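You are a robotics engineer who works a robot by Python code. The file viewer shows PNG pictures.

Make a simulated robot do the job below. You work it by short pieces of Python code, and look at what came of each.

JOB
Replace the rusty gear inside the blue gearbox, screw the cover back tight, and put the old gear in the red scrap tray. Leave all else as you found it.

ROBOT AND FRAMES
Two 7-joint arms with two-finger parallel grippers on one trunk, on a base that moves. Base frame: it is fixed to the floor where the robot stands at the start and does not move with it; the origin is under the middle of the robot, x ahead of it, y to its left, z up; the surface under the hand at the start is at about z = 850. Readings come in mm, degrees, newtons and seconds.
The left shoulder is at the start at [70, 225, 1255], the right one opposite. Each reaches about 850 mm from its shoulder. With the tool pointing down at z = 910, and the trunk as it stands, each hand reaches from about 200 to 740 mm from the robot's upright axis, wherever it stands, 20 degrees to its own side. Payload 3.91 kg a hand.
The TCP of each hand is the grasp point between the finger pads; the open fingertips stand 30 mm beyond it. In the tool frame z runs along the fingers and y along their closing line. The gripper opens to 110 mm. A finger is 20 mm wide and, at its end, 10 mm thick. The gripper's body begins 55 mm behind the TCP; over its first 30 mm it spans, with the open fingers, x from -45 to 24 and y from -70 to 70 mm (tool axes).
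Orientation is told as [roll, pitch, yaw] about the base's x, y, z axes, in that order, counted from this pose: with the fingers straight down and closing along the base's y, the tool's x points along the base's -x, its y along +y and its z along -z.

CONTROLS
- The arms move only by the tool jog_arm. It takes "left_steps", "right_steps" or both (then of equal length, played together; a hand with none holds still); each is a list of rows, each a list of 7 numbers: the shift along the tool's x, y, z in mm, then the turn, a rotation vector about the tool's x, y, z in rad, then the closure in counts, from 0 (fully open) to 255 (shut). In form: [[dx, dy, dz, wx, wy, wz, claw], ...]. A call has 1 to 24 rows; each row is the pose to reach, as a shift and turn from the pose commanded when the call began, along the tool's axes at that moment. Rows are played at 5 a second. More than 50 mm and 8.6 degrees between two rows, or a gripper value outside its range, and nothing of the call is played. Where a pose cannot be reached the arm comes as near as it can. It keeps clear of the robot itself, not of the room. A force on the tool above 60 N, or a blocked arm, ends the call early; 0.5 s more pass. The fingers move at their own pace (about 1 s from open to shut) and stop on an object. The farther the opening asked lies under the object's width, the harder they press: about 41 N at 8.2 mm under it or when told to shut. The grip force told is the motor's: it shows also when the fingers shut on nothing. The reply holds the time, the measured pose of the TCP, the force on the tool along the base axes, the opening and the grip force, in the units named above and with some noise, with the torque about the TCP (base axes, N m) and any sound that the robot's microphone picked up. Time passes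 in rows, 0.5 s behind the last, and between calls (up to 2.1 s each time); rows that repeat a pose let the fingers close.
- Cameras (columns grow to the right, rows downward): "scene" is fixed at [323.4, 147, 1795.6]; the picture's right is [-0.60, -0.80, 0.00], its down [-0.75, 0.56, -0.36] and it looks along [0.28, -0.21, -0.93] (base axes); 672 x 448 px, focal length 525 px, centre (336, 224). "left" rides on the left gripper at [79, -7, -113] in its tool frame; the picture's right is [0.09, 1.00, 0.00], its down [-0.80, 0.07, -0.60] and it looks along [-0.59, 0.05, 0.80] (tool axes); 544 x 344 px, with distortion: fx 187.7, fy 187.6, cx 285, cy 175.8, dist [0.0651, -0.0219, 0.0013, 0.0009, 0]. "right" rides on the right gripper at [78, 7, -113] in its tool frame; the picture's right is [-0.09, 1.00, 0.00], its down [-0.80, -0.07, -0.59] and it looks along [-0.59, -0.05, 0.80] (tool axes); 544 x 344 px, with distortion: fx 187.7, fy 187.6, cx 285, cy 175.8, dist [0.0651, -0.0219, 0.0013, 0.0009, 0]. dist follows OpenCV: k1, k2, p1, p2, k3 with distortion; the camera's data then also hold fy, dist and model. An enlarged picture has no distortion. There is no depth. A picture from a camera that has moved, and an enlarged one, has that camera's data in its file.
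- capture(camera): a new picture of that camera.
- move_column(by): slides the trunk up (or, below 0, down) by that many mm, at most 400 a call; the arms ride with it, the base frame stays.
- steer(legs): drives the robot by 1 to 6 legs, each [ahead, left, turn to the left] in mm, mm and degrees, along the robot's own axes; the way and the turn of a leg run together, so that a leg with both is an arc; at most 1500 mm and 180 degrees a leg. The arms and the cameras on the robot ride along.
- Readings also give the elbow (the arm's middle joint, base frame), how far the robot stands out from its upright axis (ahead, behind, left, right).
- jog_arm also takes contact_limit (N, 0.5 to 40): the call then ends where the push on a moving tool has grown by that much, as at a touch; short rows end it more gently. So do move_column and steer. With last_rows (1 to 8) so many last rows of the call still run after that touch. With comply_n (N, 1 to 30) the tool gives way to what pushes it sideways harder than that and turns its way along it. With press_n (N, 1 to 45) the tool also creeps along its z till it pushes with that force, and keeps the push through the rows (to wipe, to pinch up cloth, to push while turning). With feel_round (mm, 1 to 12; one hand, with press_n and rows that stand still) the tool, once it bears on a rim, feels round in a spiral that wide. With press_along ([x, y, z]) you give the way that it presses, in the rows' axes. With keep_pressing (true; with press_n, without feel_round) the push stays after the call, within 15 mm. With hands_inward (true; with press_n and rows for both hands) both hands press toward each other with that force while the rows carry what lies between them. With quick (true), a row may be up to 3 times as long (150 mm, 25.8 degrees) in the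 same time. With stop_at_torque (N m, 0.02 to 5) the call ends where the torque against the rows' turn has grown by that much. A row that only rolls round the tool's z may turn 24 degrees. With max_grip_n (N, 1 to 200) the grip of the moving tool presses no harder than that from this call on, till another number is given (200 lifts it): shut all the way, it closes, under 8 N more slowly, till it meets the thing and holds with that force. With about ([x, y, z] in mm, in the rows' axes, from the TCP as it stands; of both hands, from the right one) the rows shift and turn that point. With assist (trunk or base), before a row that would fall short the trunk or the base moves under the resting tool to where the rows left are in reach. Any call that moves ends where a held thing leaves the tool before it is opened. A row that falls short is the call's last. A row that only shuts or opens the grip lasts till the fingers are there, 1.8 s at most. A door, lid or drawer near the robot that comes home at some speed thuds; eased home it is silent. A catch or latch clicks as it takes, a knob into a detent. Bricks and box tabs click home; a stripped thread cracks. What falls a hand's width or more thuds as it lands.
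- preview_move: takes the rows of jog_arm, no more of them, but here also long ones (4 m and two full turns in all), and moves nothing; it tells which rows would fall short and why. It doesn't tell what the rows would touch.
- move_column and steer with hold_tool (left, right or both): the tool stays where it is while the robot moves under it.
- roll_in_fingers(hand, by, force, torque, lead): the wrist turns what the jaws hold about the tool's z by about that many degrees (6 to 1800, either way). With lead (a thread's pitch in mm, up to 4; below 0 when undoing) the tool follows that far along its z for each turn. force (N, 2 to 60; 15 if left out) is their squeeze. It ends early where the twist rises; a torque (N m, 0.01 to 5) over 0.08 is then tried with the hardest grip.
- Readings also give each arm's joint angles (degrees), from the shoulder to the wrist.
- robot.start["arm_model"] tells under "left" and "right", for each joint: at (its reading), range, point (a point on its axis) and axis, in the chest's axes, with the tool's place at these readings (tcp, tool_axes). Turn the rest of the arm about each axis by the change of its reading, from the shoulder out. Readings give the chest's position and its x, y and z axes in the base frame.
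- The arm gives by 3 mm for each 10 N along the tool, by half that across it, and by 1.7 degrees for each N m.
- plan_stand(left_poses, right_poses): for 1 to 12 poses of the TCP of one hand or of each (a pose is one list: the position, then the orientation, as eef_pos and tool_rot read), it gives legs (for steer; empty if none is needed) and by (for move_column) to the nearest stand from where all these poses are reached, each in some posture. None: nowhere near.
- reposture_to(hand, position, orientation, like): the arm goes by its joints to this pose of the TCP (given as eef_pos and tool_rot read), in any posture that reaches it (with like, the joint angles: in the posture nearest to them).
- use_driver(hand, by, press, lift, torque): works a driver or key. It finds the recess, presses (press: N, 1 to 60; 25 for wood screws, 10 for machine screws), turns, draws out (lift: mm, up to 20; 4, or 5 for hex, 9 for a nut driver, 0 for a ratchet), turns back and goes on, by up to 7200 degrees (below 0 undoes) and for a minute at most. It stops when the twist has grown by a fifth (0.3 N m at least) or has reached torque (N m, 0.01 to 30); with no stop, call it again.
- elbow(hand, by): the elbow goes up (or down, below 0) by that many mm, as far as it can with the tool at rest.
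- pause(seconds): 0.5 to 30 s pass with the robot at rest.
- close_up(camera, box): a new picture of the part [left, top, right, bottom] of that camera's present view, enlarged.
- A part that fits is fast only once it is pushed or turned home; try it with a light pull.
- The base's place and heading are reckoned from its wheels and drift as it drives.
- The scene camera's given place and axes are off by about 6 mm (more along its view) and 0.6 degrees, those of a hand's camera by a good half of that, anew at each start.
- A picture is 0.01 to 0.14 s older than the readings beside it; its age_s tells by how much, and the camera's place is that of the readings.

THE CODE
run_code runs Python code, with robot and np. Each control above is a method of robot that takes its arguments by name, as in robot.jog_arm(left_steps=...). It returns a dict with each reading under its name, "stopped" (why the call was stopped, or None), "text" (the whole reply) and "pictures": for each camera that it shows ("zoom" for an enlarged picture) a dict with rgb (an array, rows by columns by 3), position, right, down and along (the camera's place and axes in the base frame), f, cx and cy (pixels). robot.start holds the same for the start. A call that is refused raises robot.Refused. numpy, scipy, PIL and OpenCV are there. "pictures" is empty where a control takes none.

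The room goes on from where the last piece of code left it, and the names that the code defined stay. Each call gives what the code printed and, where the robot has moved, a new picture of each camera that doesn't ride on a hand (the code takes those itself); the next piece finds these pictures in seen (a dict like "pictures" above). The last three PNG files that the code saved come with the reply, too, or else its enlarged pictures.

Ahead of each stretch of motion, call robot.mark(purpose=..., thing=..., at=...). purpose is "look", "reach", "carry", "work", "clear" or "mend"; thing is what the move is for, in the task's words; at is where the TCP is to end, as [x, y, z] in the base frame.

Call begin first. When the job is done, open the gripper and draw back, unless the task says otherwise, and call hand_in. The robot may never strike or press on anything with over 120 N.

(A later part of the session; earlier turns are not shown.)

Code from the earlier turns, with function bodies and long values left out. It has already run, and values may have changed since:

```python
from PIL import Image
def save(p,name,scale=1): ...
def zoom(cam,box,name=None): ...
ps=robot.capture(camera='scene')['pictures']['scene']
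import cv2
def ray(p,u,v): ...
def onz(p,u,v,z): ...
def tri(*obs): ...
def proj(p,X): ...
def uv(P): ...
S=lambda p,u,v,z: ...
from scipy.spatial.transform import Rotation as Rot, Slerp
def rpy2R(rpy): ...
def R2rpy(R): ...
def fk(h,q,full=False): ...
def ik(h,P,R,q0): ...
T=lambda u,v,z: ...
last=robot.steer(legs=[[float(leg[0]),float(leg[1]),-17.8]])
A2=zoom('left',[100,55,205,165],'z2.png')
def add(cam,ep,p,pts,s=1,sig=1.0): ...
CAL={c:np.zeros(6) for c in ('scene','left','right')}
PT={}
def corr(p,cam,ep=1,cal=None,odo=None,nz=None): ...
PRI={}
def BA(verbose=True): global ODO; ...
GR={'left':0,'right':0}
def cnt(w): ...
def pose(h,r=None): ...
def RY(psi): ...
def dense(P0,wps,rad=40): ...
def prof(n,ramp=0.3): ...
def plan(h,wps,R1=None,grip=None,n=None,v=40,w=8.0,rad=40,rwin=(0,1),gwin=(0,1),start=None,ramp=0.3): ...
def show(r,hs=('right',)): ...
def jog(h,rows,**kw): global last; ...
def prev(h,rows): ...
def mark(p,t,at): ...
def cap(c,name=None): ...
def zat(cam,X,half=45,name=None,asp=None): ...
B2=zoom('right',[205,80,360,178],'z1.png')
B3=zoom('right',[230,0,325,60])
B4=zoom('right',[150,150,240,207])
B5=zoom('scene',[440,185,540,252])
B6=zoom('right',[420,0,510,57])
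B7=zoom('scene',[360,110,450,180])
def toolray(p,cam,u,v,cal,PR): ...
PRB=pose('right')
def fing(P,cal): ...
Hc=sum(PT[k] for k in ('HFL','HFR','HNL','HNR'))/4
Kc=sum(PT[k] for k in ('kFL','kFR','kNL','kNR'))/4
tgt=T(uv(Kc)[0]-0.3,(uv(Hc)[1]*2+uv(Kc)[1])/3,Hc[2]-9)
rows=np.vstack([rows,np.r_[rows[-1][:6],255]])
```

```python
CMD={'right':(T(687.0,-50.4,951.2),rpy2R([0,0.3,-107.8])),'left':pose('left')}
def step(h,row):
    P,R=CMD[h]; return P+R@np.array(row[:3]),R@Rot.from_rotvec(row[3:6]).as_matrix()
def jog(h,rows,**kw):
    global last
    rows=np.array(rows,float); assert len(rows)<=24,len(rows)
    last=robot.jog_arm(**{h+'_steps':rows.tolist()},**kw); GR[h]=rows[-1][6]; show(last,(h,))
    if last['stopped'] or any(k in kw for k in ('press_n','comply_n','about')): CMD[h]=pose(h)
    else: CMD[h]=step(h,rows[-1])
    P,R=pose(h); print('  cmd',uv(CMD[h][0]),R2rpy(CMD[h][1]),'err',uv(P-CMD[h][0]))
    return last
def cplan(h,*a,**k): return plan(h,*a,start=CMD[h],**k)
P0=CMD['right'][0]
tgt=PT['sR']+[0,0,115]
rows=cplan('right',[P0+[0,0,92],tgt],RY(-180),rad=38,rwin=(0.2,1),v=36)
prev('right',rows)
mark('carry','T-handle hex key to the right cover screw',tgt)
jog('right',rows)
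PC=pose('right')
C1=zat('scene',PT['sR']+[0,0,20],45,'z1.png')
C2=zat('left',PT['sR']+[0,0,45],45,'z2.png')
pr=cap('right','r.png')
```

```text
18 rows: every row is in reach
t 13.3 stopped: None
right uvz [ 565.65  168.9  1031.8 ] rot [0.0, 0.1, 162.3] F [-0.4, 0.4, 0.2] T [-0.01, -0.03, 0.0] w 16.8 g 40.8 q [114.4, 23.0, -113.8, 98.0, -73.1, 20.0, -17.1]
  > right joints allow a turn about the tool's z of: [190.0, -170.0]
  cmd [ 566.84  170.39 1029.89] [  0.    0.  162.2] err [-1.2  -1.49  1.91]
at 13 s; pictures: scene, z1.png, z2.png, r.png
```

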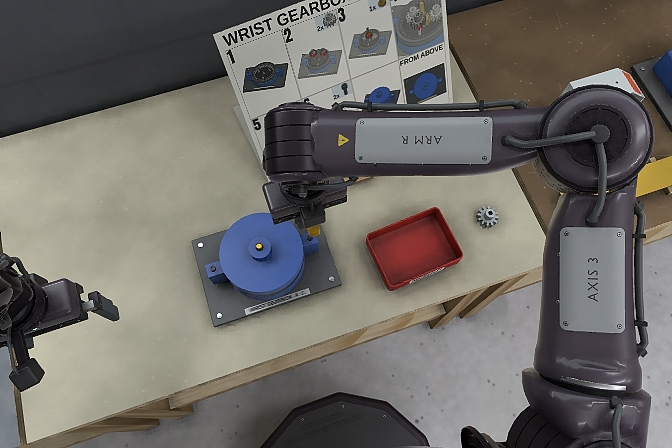

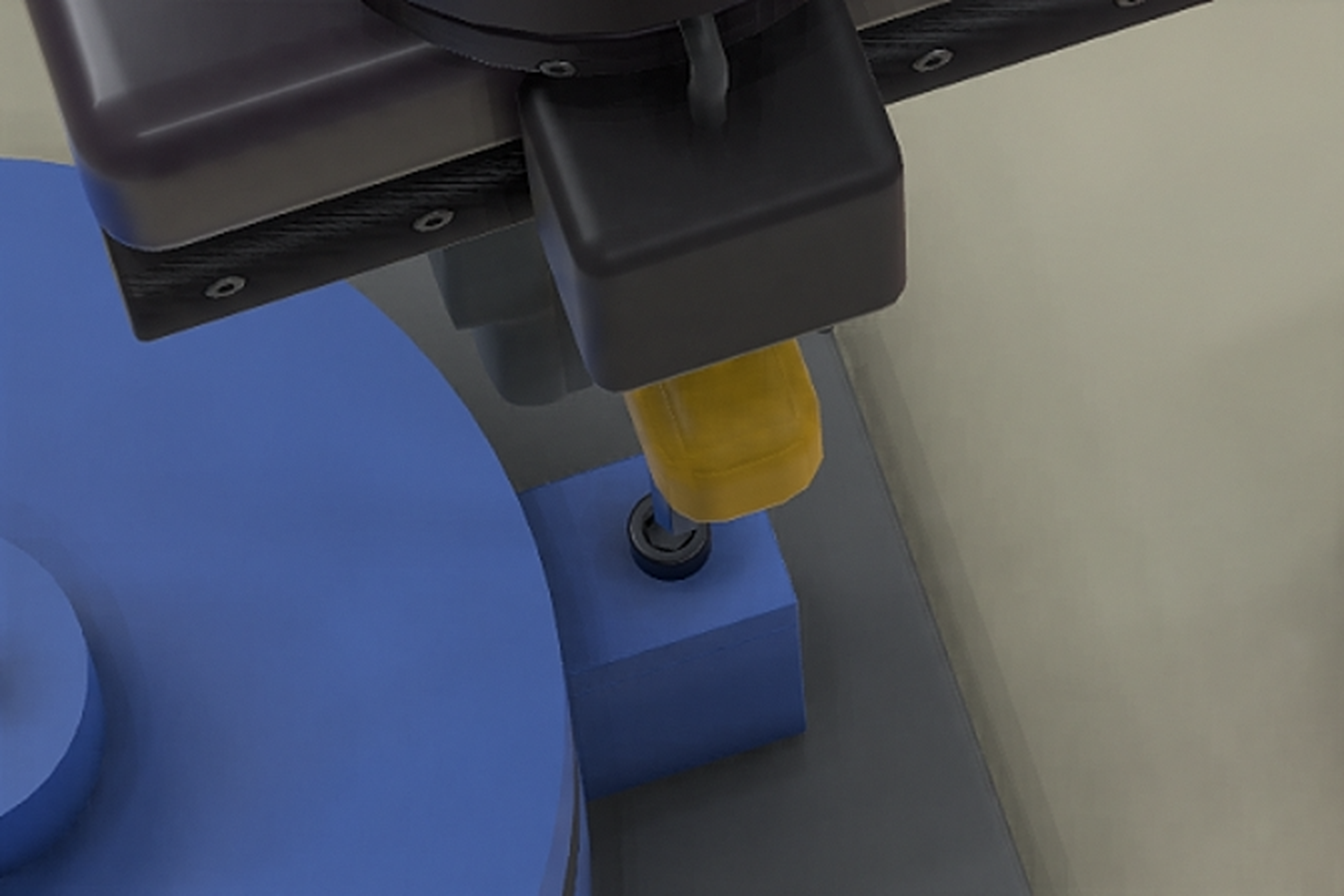

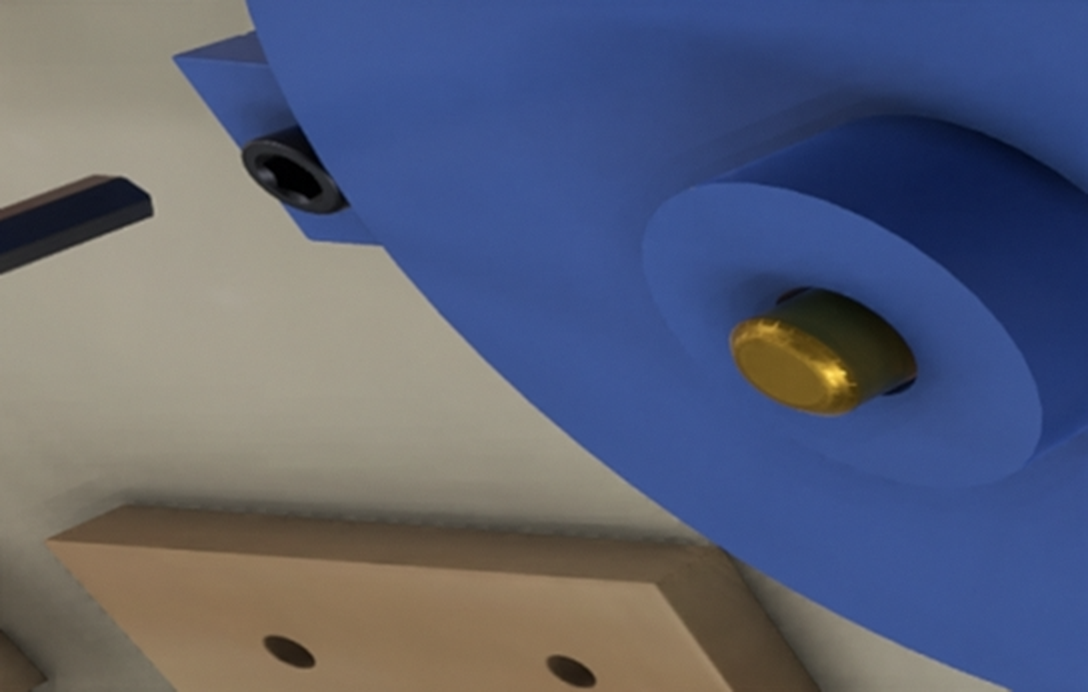

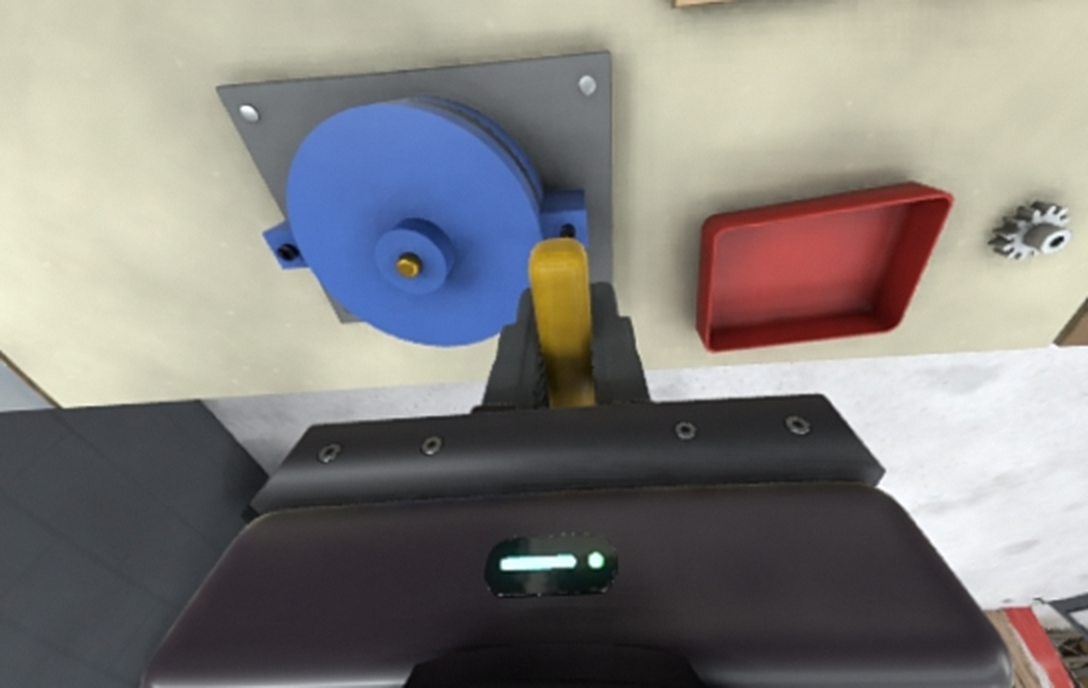

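```python
C3=zoom('right',[100,35,260,150]); save(C3,'z1.png',2)
C4=zoom('right',[225,20,385,135]); save(C4,'z2.png',2)
C5=zoom('right',[454,85,544,142]); save(C5,'z3.png',2)
```

```text
at 13 s; pictures: z1.png, z2.png, z3.png
```

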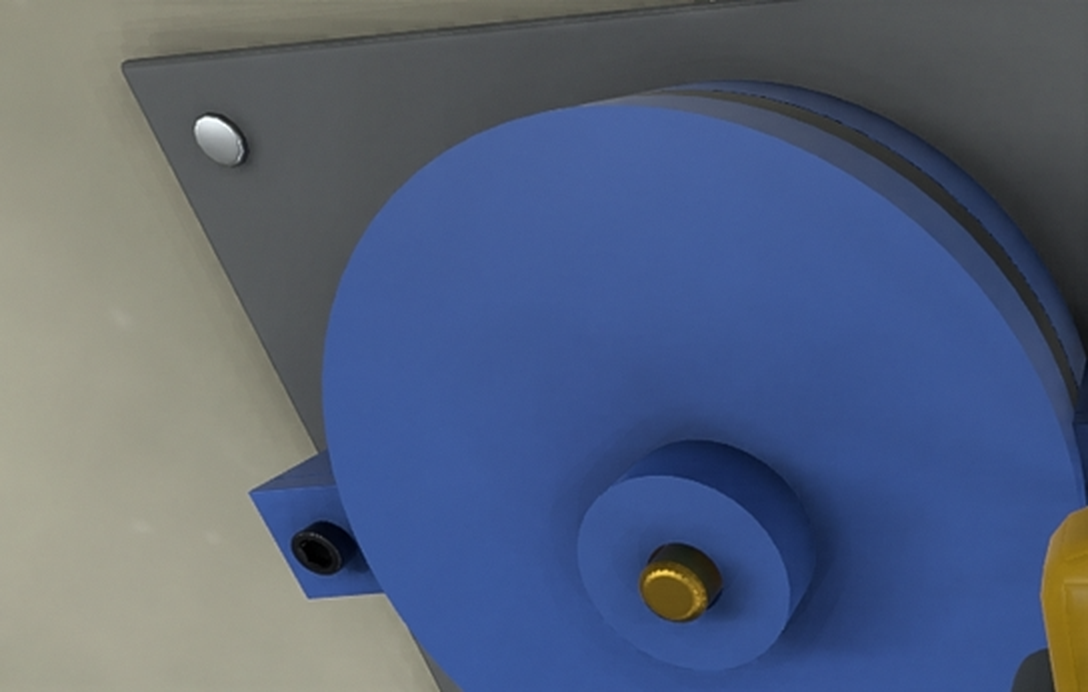

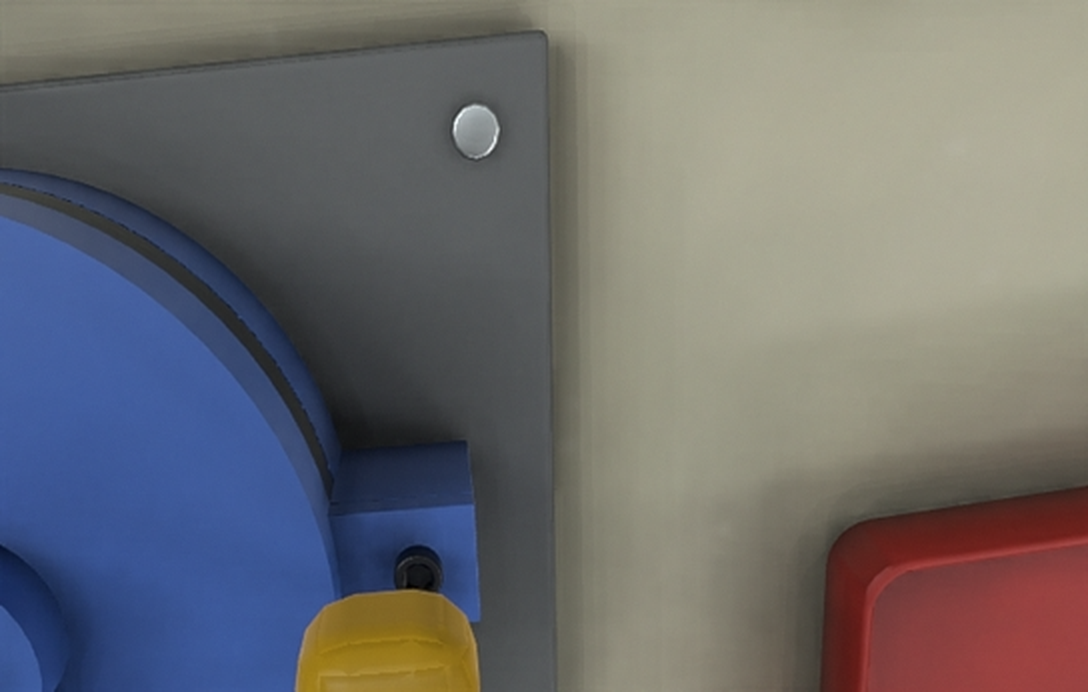

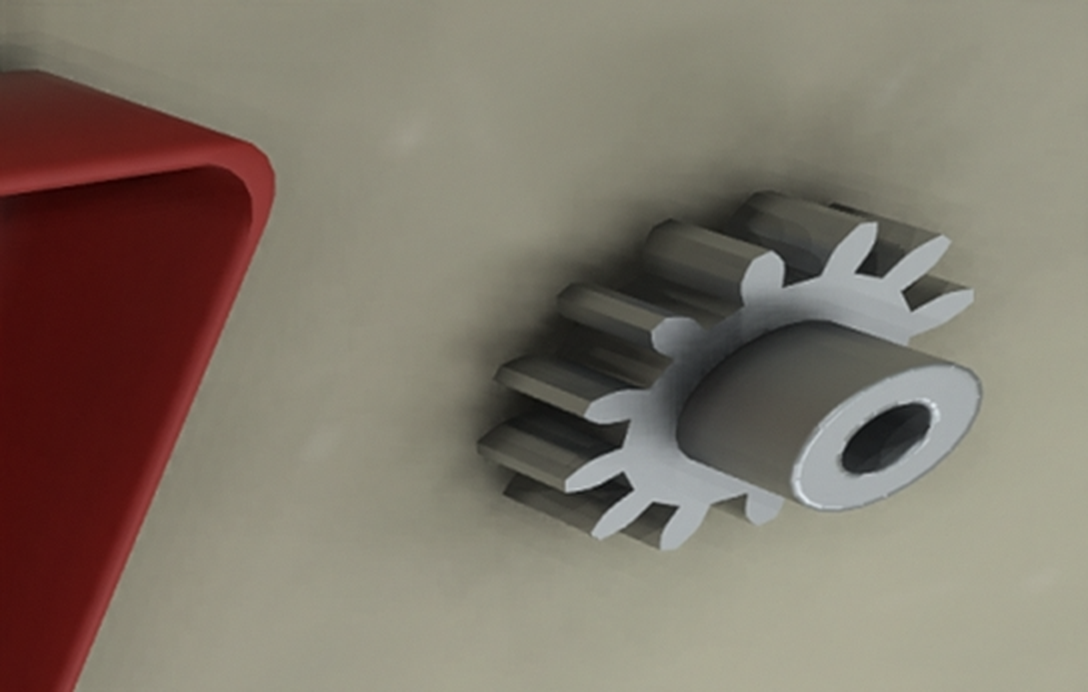

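```python
add('right',1,C3,dict(FL=(218,139),sL=(316,551),shaft=(671,593),lugLf=(250,492),lugLn=(308,598)),s=2)
add('right',1,C4,dict(FR=(476,131),sR=(418,577),lugRf=(473,503),lugRn=(480,620)),s=2)
add('right',1,C5,dict(gear=(887,438)),s=2)
add('left',1,C2,dict(sR=(290,176),shaft=(783,371),lugRn=(174,57),lugRf=(310,239),hR=(289,651),hL=(571,671),rNR=(48,540),rNL=(655,583),tip=(127,197)),s=2)
add('scene',0,C1,dict(sR=(668,533),lugRn=(797,601),tip=(677,514)),s=2,sig=1.5)
BA()
P,R=PC; print('tip in tool',R.T@(PT['tip']-P), 'tip-screw',uv(PT['tip']-PT['sR']))
```

```text
cost 70.94060408992263 372
{'scene': array([ 4.89,  2.08,  6.79, -0.01,  0.44, -0.01]), 'left': array([-1.63, -0.04, -0.51,  0.1 , -0.05, -0.  ]), 'right': array([ 2.29, -1.99, -1.33, -0.13,  0.05, -0.22])} [ 1.35 -2.83  0.03]
sd right [0.3  0.92 1.16 0.09 0.06 0.08] left [0.91 1.08 1.25 0.12 0.11 0.1 ]
FL [716.95 150.23 862.57] [636.7  362.21 862.57] [0.54 0.62 1.6 ]
FR [652.45 -49.01 862.52] [636.2  152.78 862.52] [0.37 0.34 1.6 ]
HFL [ 654.21 -223.94  963.57] [691.35 -13.23 963.57] [0.35 0.51 1.82]
HFR [ 630.52 -295.27  963.52] [690.6  -88.39 963.52] [0.64 1.31 2.35]
HNL [ 642.35 -220.21  962.55] [678.92 -13.3  962.55] [0.36 0.47 1.77]
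HNR [ 618.61 -291.65  962.59] [678.15 -88.59 962.59] [0.68 1.25 2.29]
NL [584.01 193.07 862.58] [497.03 362.36 862.58] [0.53 0.55 1.59]
NR [519.57  -5.99 862.54] [496.53 153.13 862.54] [0.35 0.38 1.59]
gear [ 440.28 -319.05  875.76] [ 516.74 -169.19  875.76] [0.48 0.5  1.55]
hL [ 677.53 -136.05  860.06] [686.69  77.58 860.06] [0.43 0.66 1.71]
hR [ 663.5  -178.39  860.25] [686.27  32.98 860.25] [0.33 0.34 1.65]
kFL [ 662.18 -246.35  898.08] [705.79 -32.13 898.08] [0.45 0.52 1.68]
kFLb [ 661.96 -246.44  848.81] [705.61 -32.29 848.81] [0.44 0.56 1.81]
kFR [ 650.34 -283.32  898.08] [705.82 -70.95 898.08] [0.5  0.64 1.68]
kNL [ 624.8  -234.23  898.08] [666.49 -32.01 898.08] [0.38 0.44 1.67]
kNLb [ 624.59 -234.13  849.25] [666.26 -31.99 849.25] [0.39 0.48 1.75]
kNR [ 612.86 -271.48  898.07] [666.51 -71.13 898.07] [0.44 0.52 1.67]
khole [ 636.99 -259.12  898.08] [685.71 -51.99 898.08] [0.76 0.8  1.69]
labLf [567.85 151.58 861.88] [494.33 317.91 861.88] [0.52 0.56 1.73]
labLn [557.29 154.79 861.31] [483.3  317.74 861.31] [0.51 0.55 1.73]
labRf [531.09  37.85 861.6 ] [494.09 198.39 861.6 ] [0.38 0.59 1.66]
labRn [520.63  41.14 861.41] [483.13 198.32 861.41] [0.39 0.58 1.66]
lugLf [659.66 162.92 910.62] [578.28 356.78 910.62] [0.48 0.55 1.55]
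lugLn [637.62 170.36 910.51] [555.01 357.12 910.51] [0.47 0.51 1.55]
lugRf [599.08 -26.46 909.74] [578.49 157.95 909.74] [0.3  0.33 1.54]
lugRn [576.89 -19.17 909.8 ] [555.13 158.1  909.8 ] [0.3  0.32 1.53]
rFL [ 703.24 -118.27  860.59] [705.73 102.37 860.59] [0.53 0.68 1.75]
rFR [ 674.49 -207.95  860.43] [705.77   8.19 860.43] [0.37 0.39 1.72]
rNL [ 666.28 -106.04  860.07] [666.8  102.71 860.07] [0.41 0.64 1.69]
rNR [ 637.21 -195.89  859.57] [666.59   8.28 859.57] [0.33 0.36 1.67]
sL [645.18 155.45 915.91] [566.77 345.24 915.91] [0.46 0.53 1.51]
sR [591.3  -11.42 915.86] [566.49 169.89 915.86] [0.3  0.31 1.51]
shaft [618.47  71.74 951.7 ] [566.94 257.37 951.7 ] [0.35 0.36 1.47]
tip [588.13 -10.81 930.31] [563.28 169.5  930.31] [0.32 0.51 1.53]
res ('left', 1, 'sR', array([3.77, 1.  ]))
res ('left', 1, 'shaft', array([3.06, 1.78]))
res ('left', 1, 'lugRn', array([2.49, 0.88]))
res ('left', 1, 'lugRf', array([3.15, 0.53]))
res ('left', 1, 'rNR', array([-2.2 , -1.25]))
tip in tool [ -2.54  -0.6  101.49] tip-screw [-3.2  -0.39 14.45]
at 13 s; pictures: none, as the robot has not moved
```

```python
TIP=np.array([-2.5,-0.5,101.5])
tgt=CMD['right'][0]+T(3.1,0.4,-8.5)
mark('work','right cover screw',tgt)
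jog('right',cplan('right',[tgt],n=3))
P,R=pose('right'); print('tip-screw',uv(P+R@TIP-PT['sR']))
D1=zat('scene',PT['sR']+[0,0,20],40,'z1.png')
D2=zat('left',PT['sR']+[0,0,45],45,'z2.png')
```

```text
t 14.4 stopped: None
right uvz [ 568.63  170.39 1021.  ] rot [0.0, 0.1, 162.3] F [-0.1, -0.5, -0.5] T [-0.02, -0.03, -0.03] w 16.8 g 41.2 q [113.3, 22.6, -114.3, 97.1, -72.4, 19.2, -17.4]
  > right joints allow a turn about the tool's z of: [190.0, -170.0]
  cmd [ 569.94  170.79 1021.39] [  0.    0.  162.2] err [-1.31 -0.41 -0.39]
tip-screw [-0.18  1.    3.64]
at 14 s; pictures: scene, z1.png, z2.png
```

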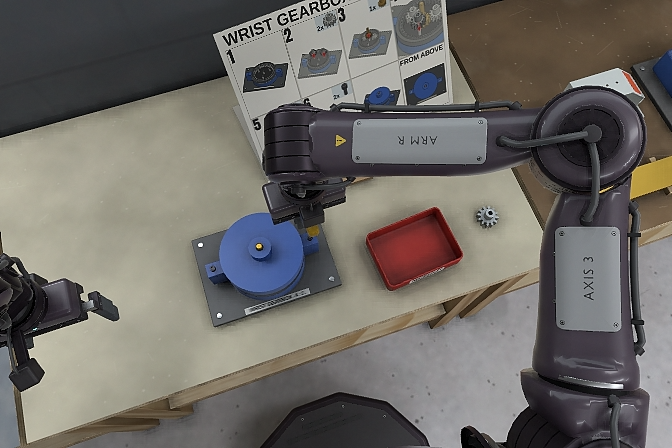

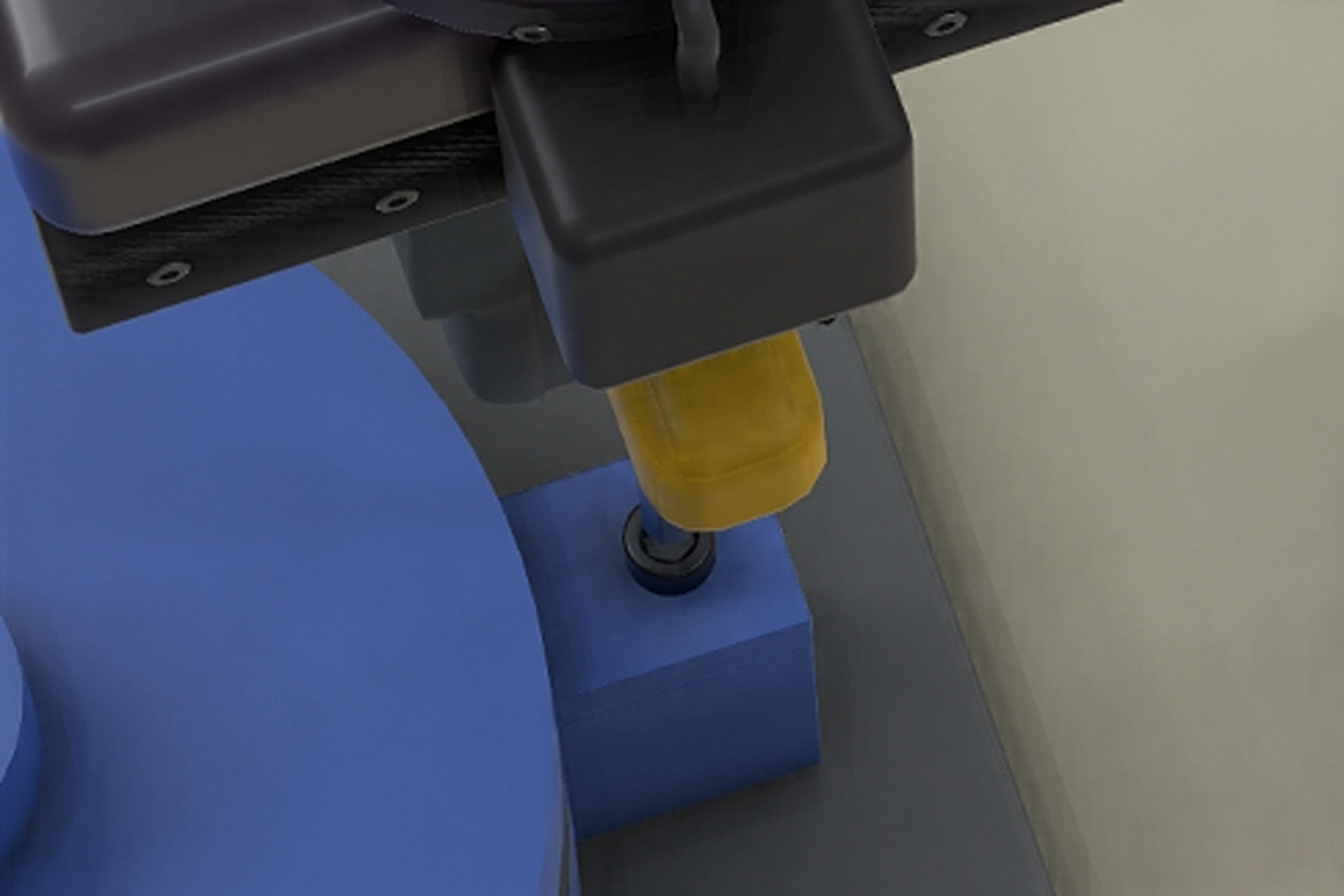

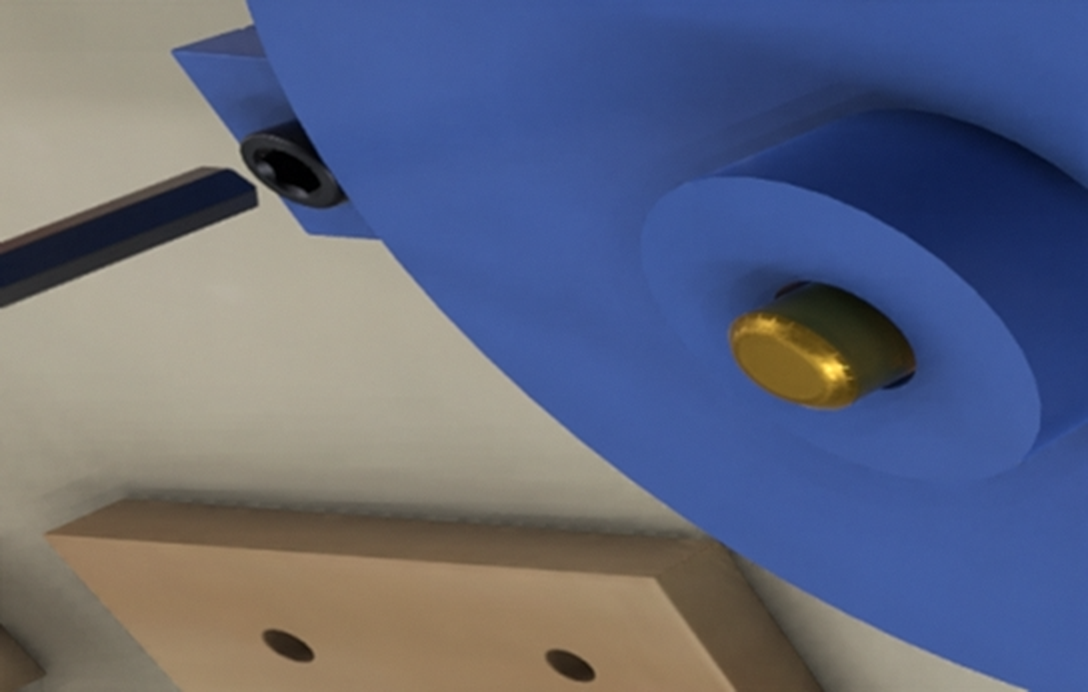

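```python
mark('work','right cover screw (undo)',pose('right')[0])
last=robot.use_driver(hand='right',by=-1800,press=10,lift=5)
show(last); CMD['right']=pose('right')
P,R=pose('right'); print('tip-screw',uv(P+R@TIP-PT['sR']))
D1=zat('scene',PT['sR']+[0,0,20],40,'z1.png')
D2=zat('left',PT['sR']+[0,0,45],45,'z2.png')
pr=cap('right','r.png')
```

```text
t 74.4 stopped: None
right uvz [ 566.76  169.36 1023.  ] rot [-0.1, 1.6, -65.9] F [-0.5, 0.0, -1.3] T [-0.01, -0.02, 0.0] w 16.8 g 41.2 q [130.7, 12.6, -138.5, 101.5, -44.6, 33.0, -137.2]
  > turned: -774.0
tip-screw [-0.46 -0.73  5.61]
at 74 s; pictures: scene, z1.png, z2.png, r.png
```

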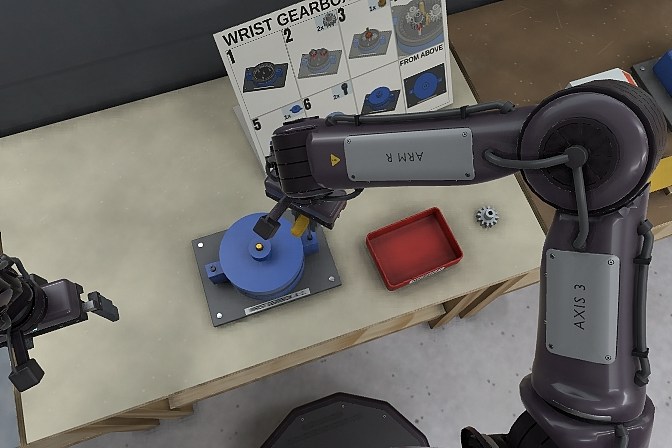

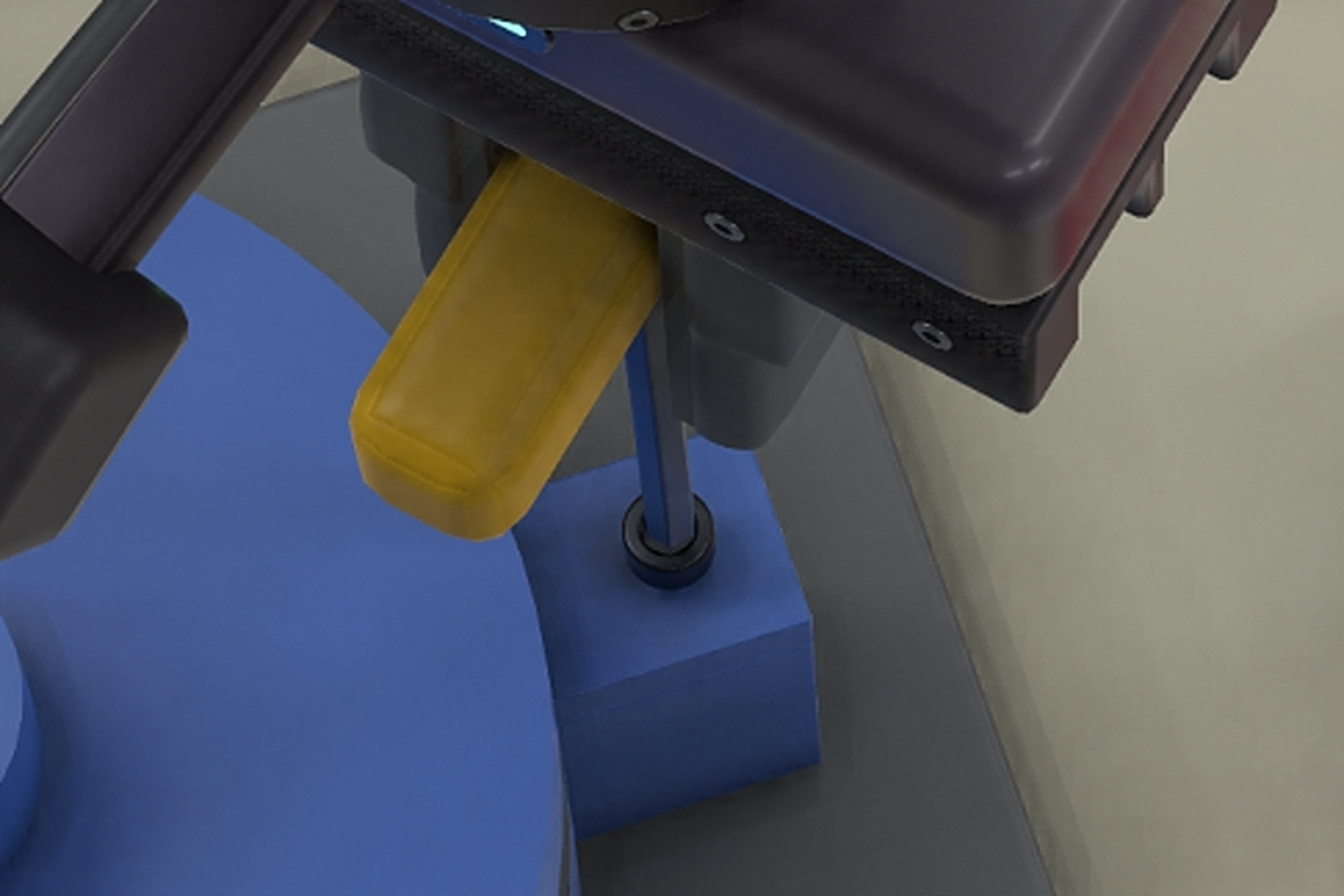

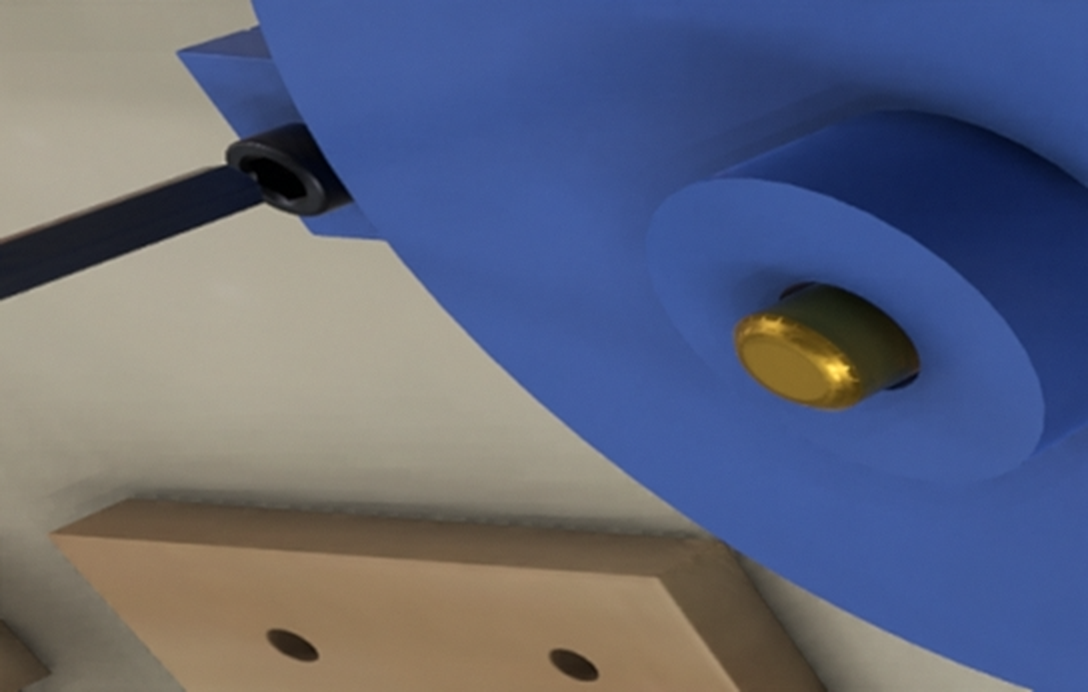

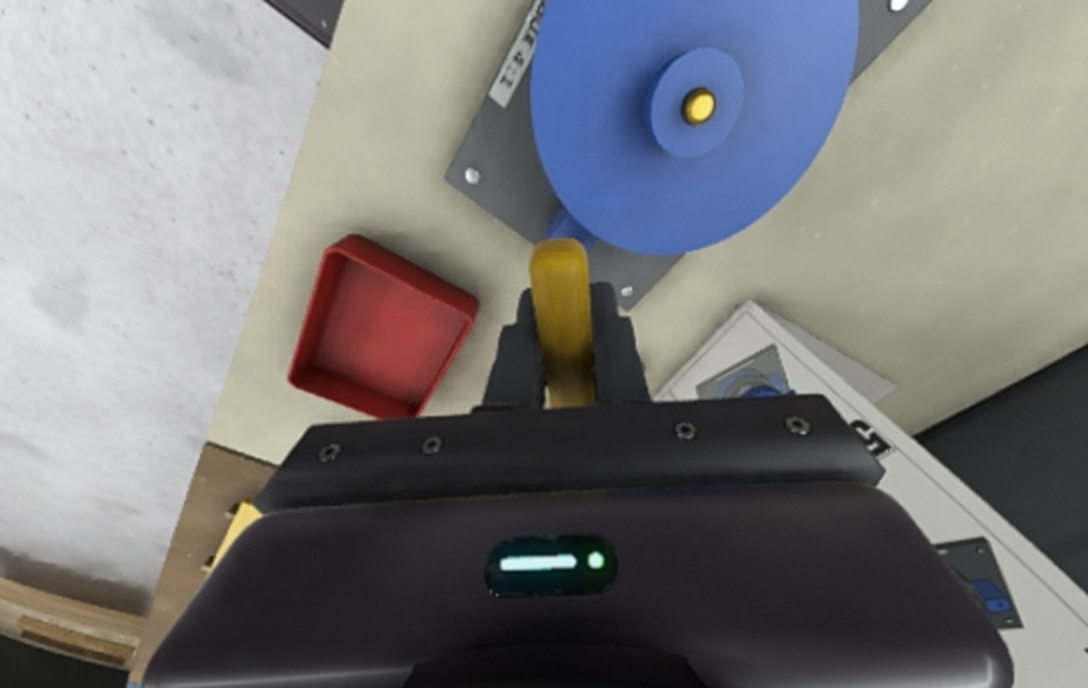

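```python
import time
def head_z(p,cam,uvpx,X0,ref=None):
    q=corr(p,cam); zs=np.arange(-3,25,0.05); pp=proj(q,X0+np.outer(zs,[0,0,1]))
    d=np.zeros(2) if ref is None else (np.array(ref[0])+.5)/2-.5-proj(q,PT[ref[1]])
    e=np.linalg.norm(pp+d-((np.array(uvpx)+.5)/2-.5),axis=1); return zs[e.argmin()],e.min()
print(head_z(C2,'left',(290,176),PT['sR'],((174,57),'lugRn')),head_z(D2,'left',(275,177),PT['sR'],((178,51),'lugRn')))
# lug thickness
print(head_z(A2,'left',(596,461),PT['lugLn']-[0,0,20],((578,471),'lugLn')))
# rectify the guide's screw icon: plane of the sheet from scene + hand camera
q=corr(B6,'right')
bl=onz(corr(ps,'scene',0),270,180,850); br=onz(corr(ps,'scene',0),452,103,850)
ex=(br-bl)/np.linalg.norm(br-bl); hz=np.cross([0,0,1],ex); 
o,d=ray(corr(ps,'scene',0),213,34); t=((bl-o)@ex)/(d@ex); tl=o+t*d; ey=(tl-bl)/np.linalg.norm(tl-bl); nrm=np.cross(ex,ey); print(uv(bl),uv(br),uv(tl))
o,d=ray(q,260,120); c=o+d*((bl-o)@nrm)/(d@nrm)
gx,gy=np.meshgrid(np.arange(-25,25,0.07),np.arange(30,-30,-0.07))
pp=proj(q,c+gx.reshape(-1,1)*ex+gy.reshape(-1,1)*ey).astype(np.float32)
Image.fromarray(cv2.remap(B6['rgb'],pp[:,0].reshape(gx.shape),pp[:,1].reshape(gx.shape),cv2.INTER_CUBIC)).point(lambda v:min(255,int(255*(v/160)**0.7))).save('z1.png')
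```

```text
(np.float64(0.1499999999999888), np.float64(0.33795339740080105)) (np.float64(2.2499999999999813), np.float64(0.4503879373052513))
(np.float64(12.699999999999944), np.float64(1.4436092072025326))
[728.7  202.38 850.  ] [ 777.1  -209.42  850.  ] [ 906.35  223.25 1077.32]
at 74 s; pictures: z1.png
```

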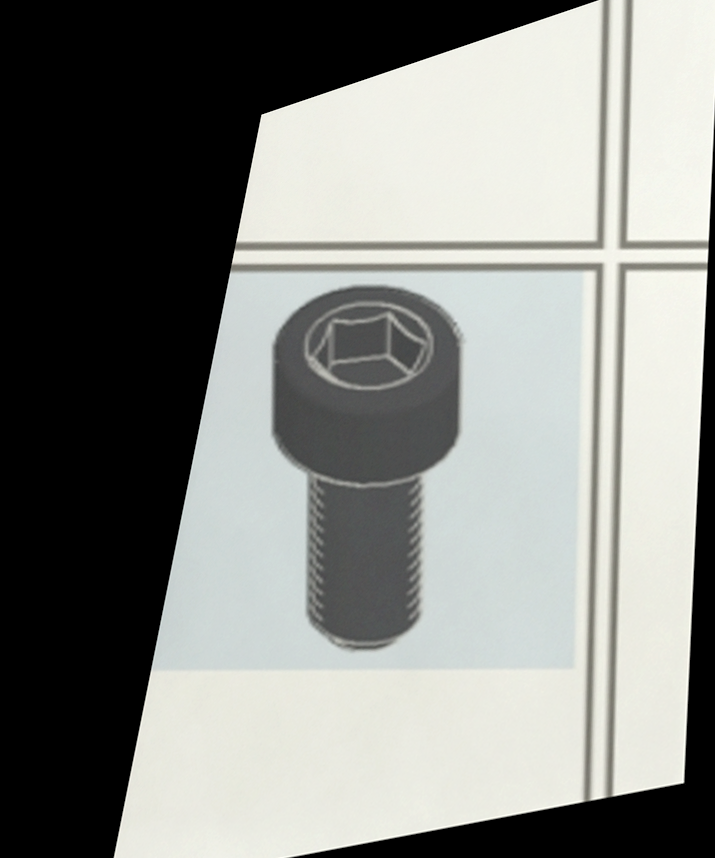

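```python
def upright(S,h,yaw=None,n=2):
    P,R=pose('right'); yaw=R2rpy(R)[2] if yaw is None else yaw
    R1=rpy2R([0,0,yaw]); tgt=S+[0,0,h]-R1@TIP
    jog('right',cplan('right',[tgt],R1,n=n))
    P,R=pose('right'); e=P+R@TIP-S; print('tip-screw',uv(e)); return e
def drive(by,S,**k):
    global last
    t0=time.time(); last=robot.use_driver(hand='right',by=by,press=k.pop('press',10),lift=5,**k)
    show(last); CMD['right']=pose('right'); P,R=pose('right'); print('tip-screw',uv(P+R@TIP-S),'wall',time.time()-t0)
e=upright(PT['sR'],7)
if np.linalg.norm(e[:2])<1.8:
    drive(-1800,PT['sR'])
    D1=zat('scene',PT['sR']+[0,0,20],40,'z1.png')
    D2=zat('left',PT['sR']+[0,0,45],45,'z2.png')
```

```text
t 75.2 stopped: None
right uvz [ 565.91  172.66 1024.1 ] rot [0.1, -0.1, -65.9] F [0.6, 0.1, 0.0] T [-0.02, 0.01, 0.0] w 16.8 g 41.0 q [129.6, 13.4, -135.4, 101.8, -48.8, 30.6, -137.9]
  > right joints allow a turn about the tool's z of: [320.0, -40.0]
  cmd [ 565.19  172.08 1024.36] [  0.    0.  -65.9] err [ 0.72  0.58 -0.26]
tip-screw [0.97 0.57 6.74]
t 126.4 stopped: None
right uvz [ 566.2   170.44 1024.9 ] rot [0.0, 1.7, -67.2] F [0.1, -0.2, -0.2] T [0.03, 0.04, -0.03] w 16.8 g 40.9 q [134.3, 9.8, -143.0, 102.5, -37.8, 35.2, -132.5]
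  > turned: -724.0
tip-screw [-1.    0.62  7.51] wall 67.44512486457825
at 126 s; pictures: scene, z1.png, z2.png
```

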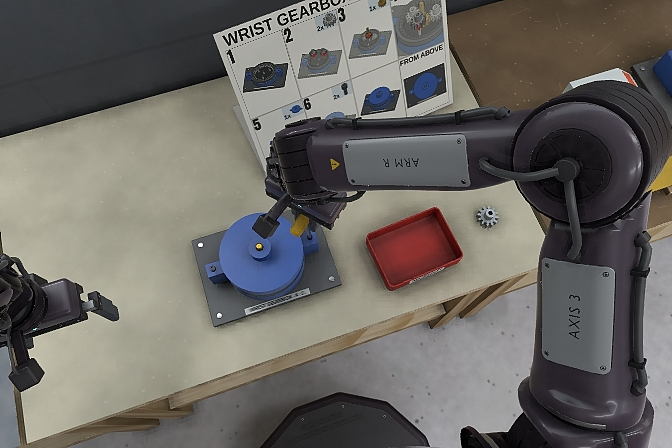

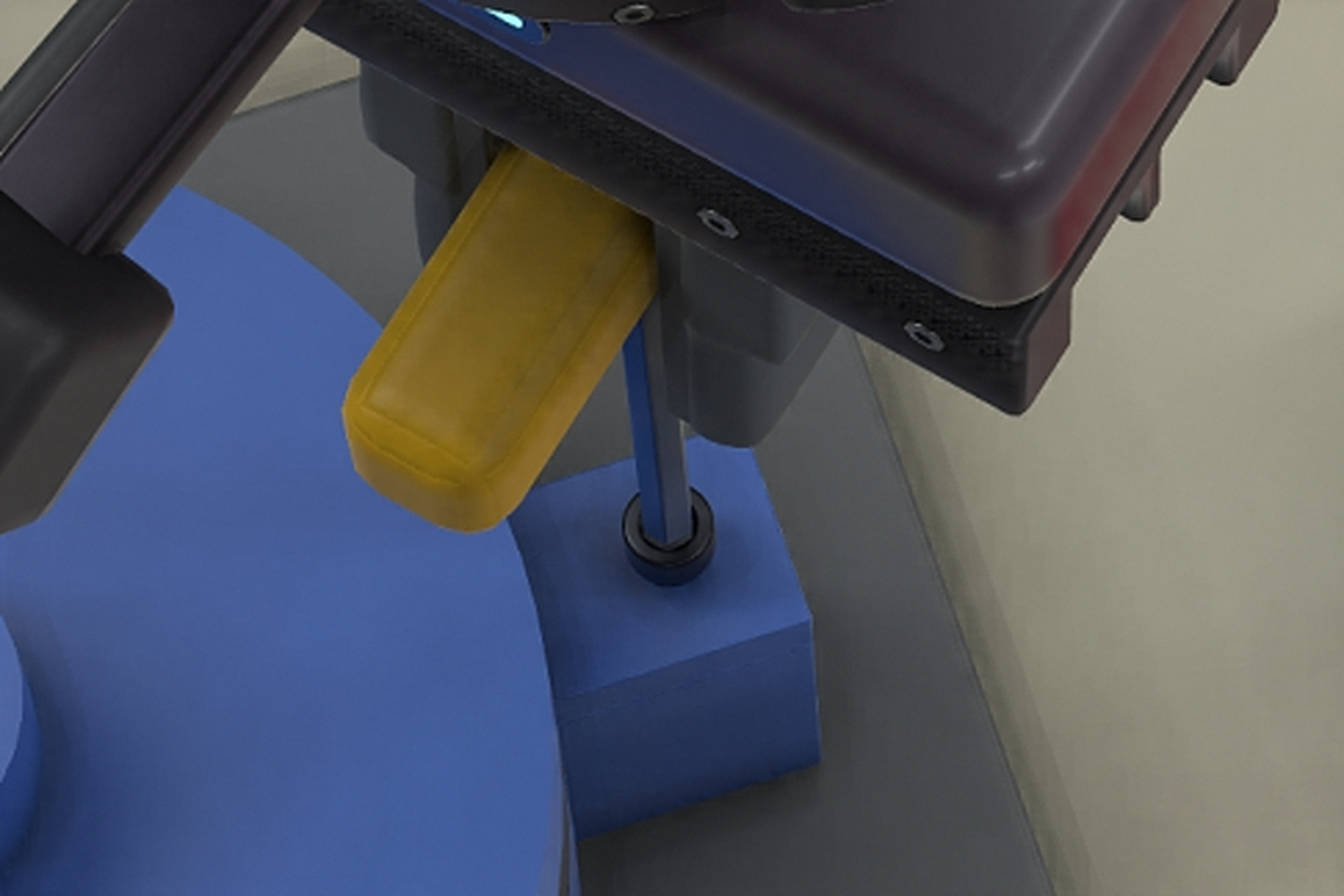

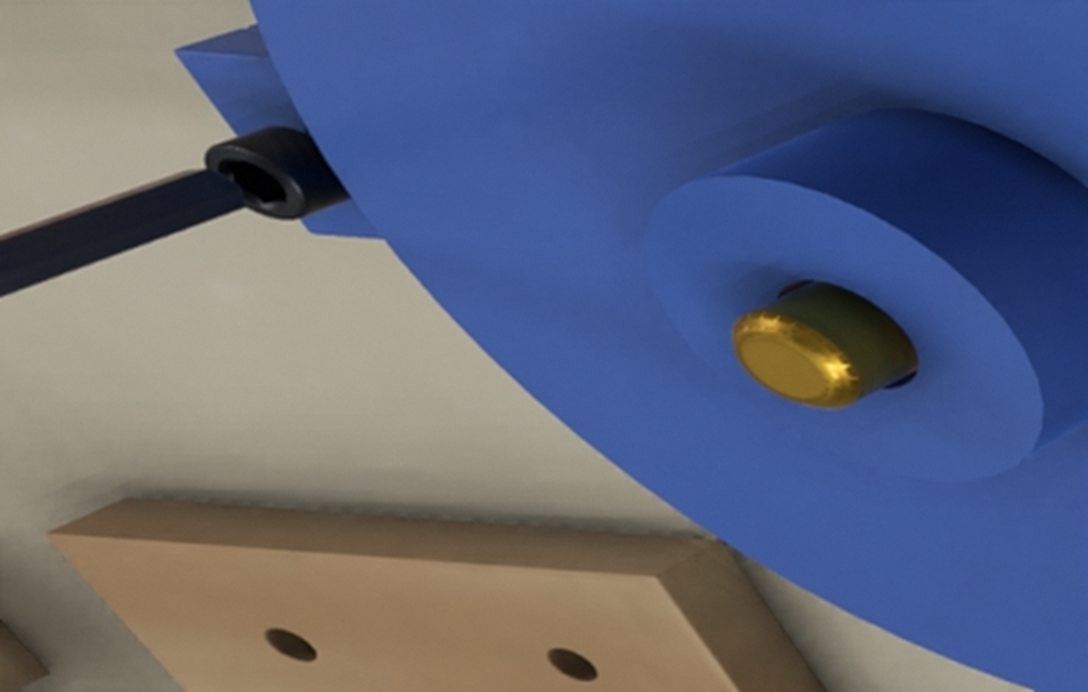

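```python
print(head_z(D2,'left',(254,181),PT['sR'],((176,50),'lugRn')))
e=upright(PT['sR'],9)
if np.linalg.norm(e[:2])<1.8:
    drive(-1080,PT['sR'])
    D1=zat('scene',PT['sR']+[0,0,20],40,'z1.png')
    D2=zat('left',PT['sR']+[0,0,45],45,'z2.png')
```

```text
(np.float64(4.249999999999974), np.float64(0.4253079653270995))
t 127.3 stopped: None
right uvz [ 566.92  172.46 1026.3 ] rot [0.2, -0.2, -67.1] F [1.4, -0.2, -0.6] T [-0.04, -0.01, -0.03] w 16.8 g 41.2 q [133.3, 10.4, -140.3, 102.7, -42.1, 33.1, -133.4]
  > right joints allow a turn about the tool's z of: [320.0, -40.0]
  cmd [ 565.24  172.11 1026.36] [  0.    0.  -67.2] err [ 1.68  0.35 -0.06]
tip-screw [2.18 0.32 8.95]
at 127 s; pictures: scene
```

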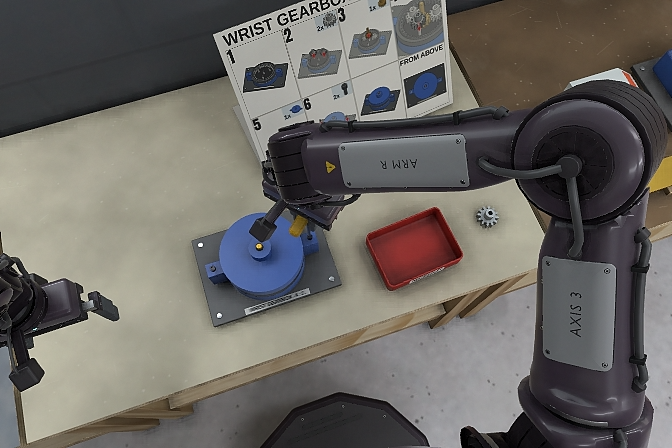

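```python
jog('right',cplan('right',[CMD['right'][0]+T(-2.0,-0.2,0)],n=1))
P,R=pose('right'); e=P+R@TIP-PT['sR']; print(uv(e))
if np.linalg.norm(e[:2])<1.8:
    drive(-1080,PT['sR'])
    D1=zat('scene',PT['sR']+[0,0,20],40,'z1.png')
    D2=zat('left',PT['sR']+[0,0,45],45,'z2.png')
```

```text
t 127.9 stopped: None
right uvz [ 562.64  172.03 1027.  ] rot [0.2, -0.2, -67.1] F [-0.6, 0.3, -0.2] T [0.01, 0.02, 0.0] w 16.8 g 41.3 q [132.8, 11.4, -139.1, 103.2, -43.8, 32.4, -134.0]
  > right joints allow a turn about the tool's z of: [320.0, -40.0]
  cmd [ 563.24  171.91 1026.36] [  0.    0.  -67.2] err [-0.6   0.12  0.64]
[-2.09 -0.11  9.65]
at 128 s; pictures: scene
```

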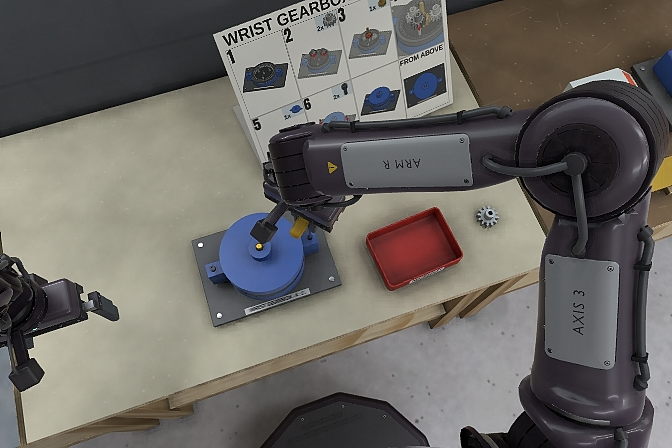

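```python
r=robot.capture(camera='right'); print(r.keys()); print(r['text'][:600]); p=r['pictures']['right']
print(uv(np.array(p['position'])))
P,R=pose('right'); print(uv(P+R@np.array([78,7,-113])))
D1=zat('scene',PT['sR']+[0,0,20],40,'z1.png')
D2=zat('left',PT['sR']+[0,0,45],45,'z2.png')
```

```text
dict_keys(['stopped', 'text', 'taken', 'pictures'])
taken
[ 516.76  235.44 1138.8 ]
[ 516.53  235.77 1139.75]
at 128 s; pictures: z1.png, z2.png
```

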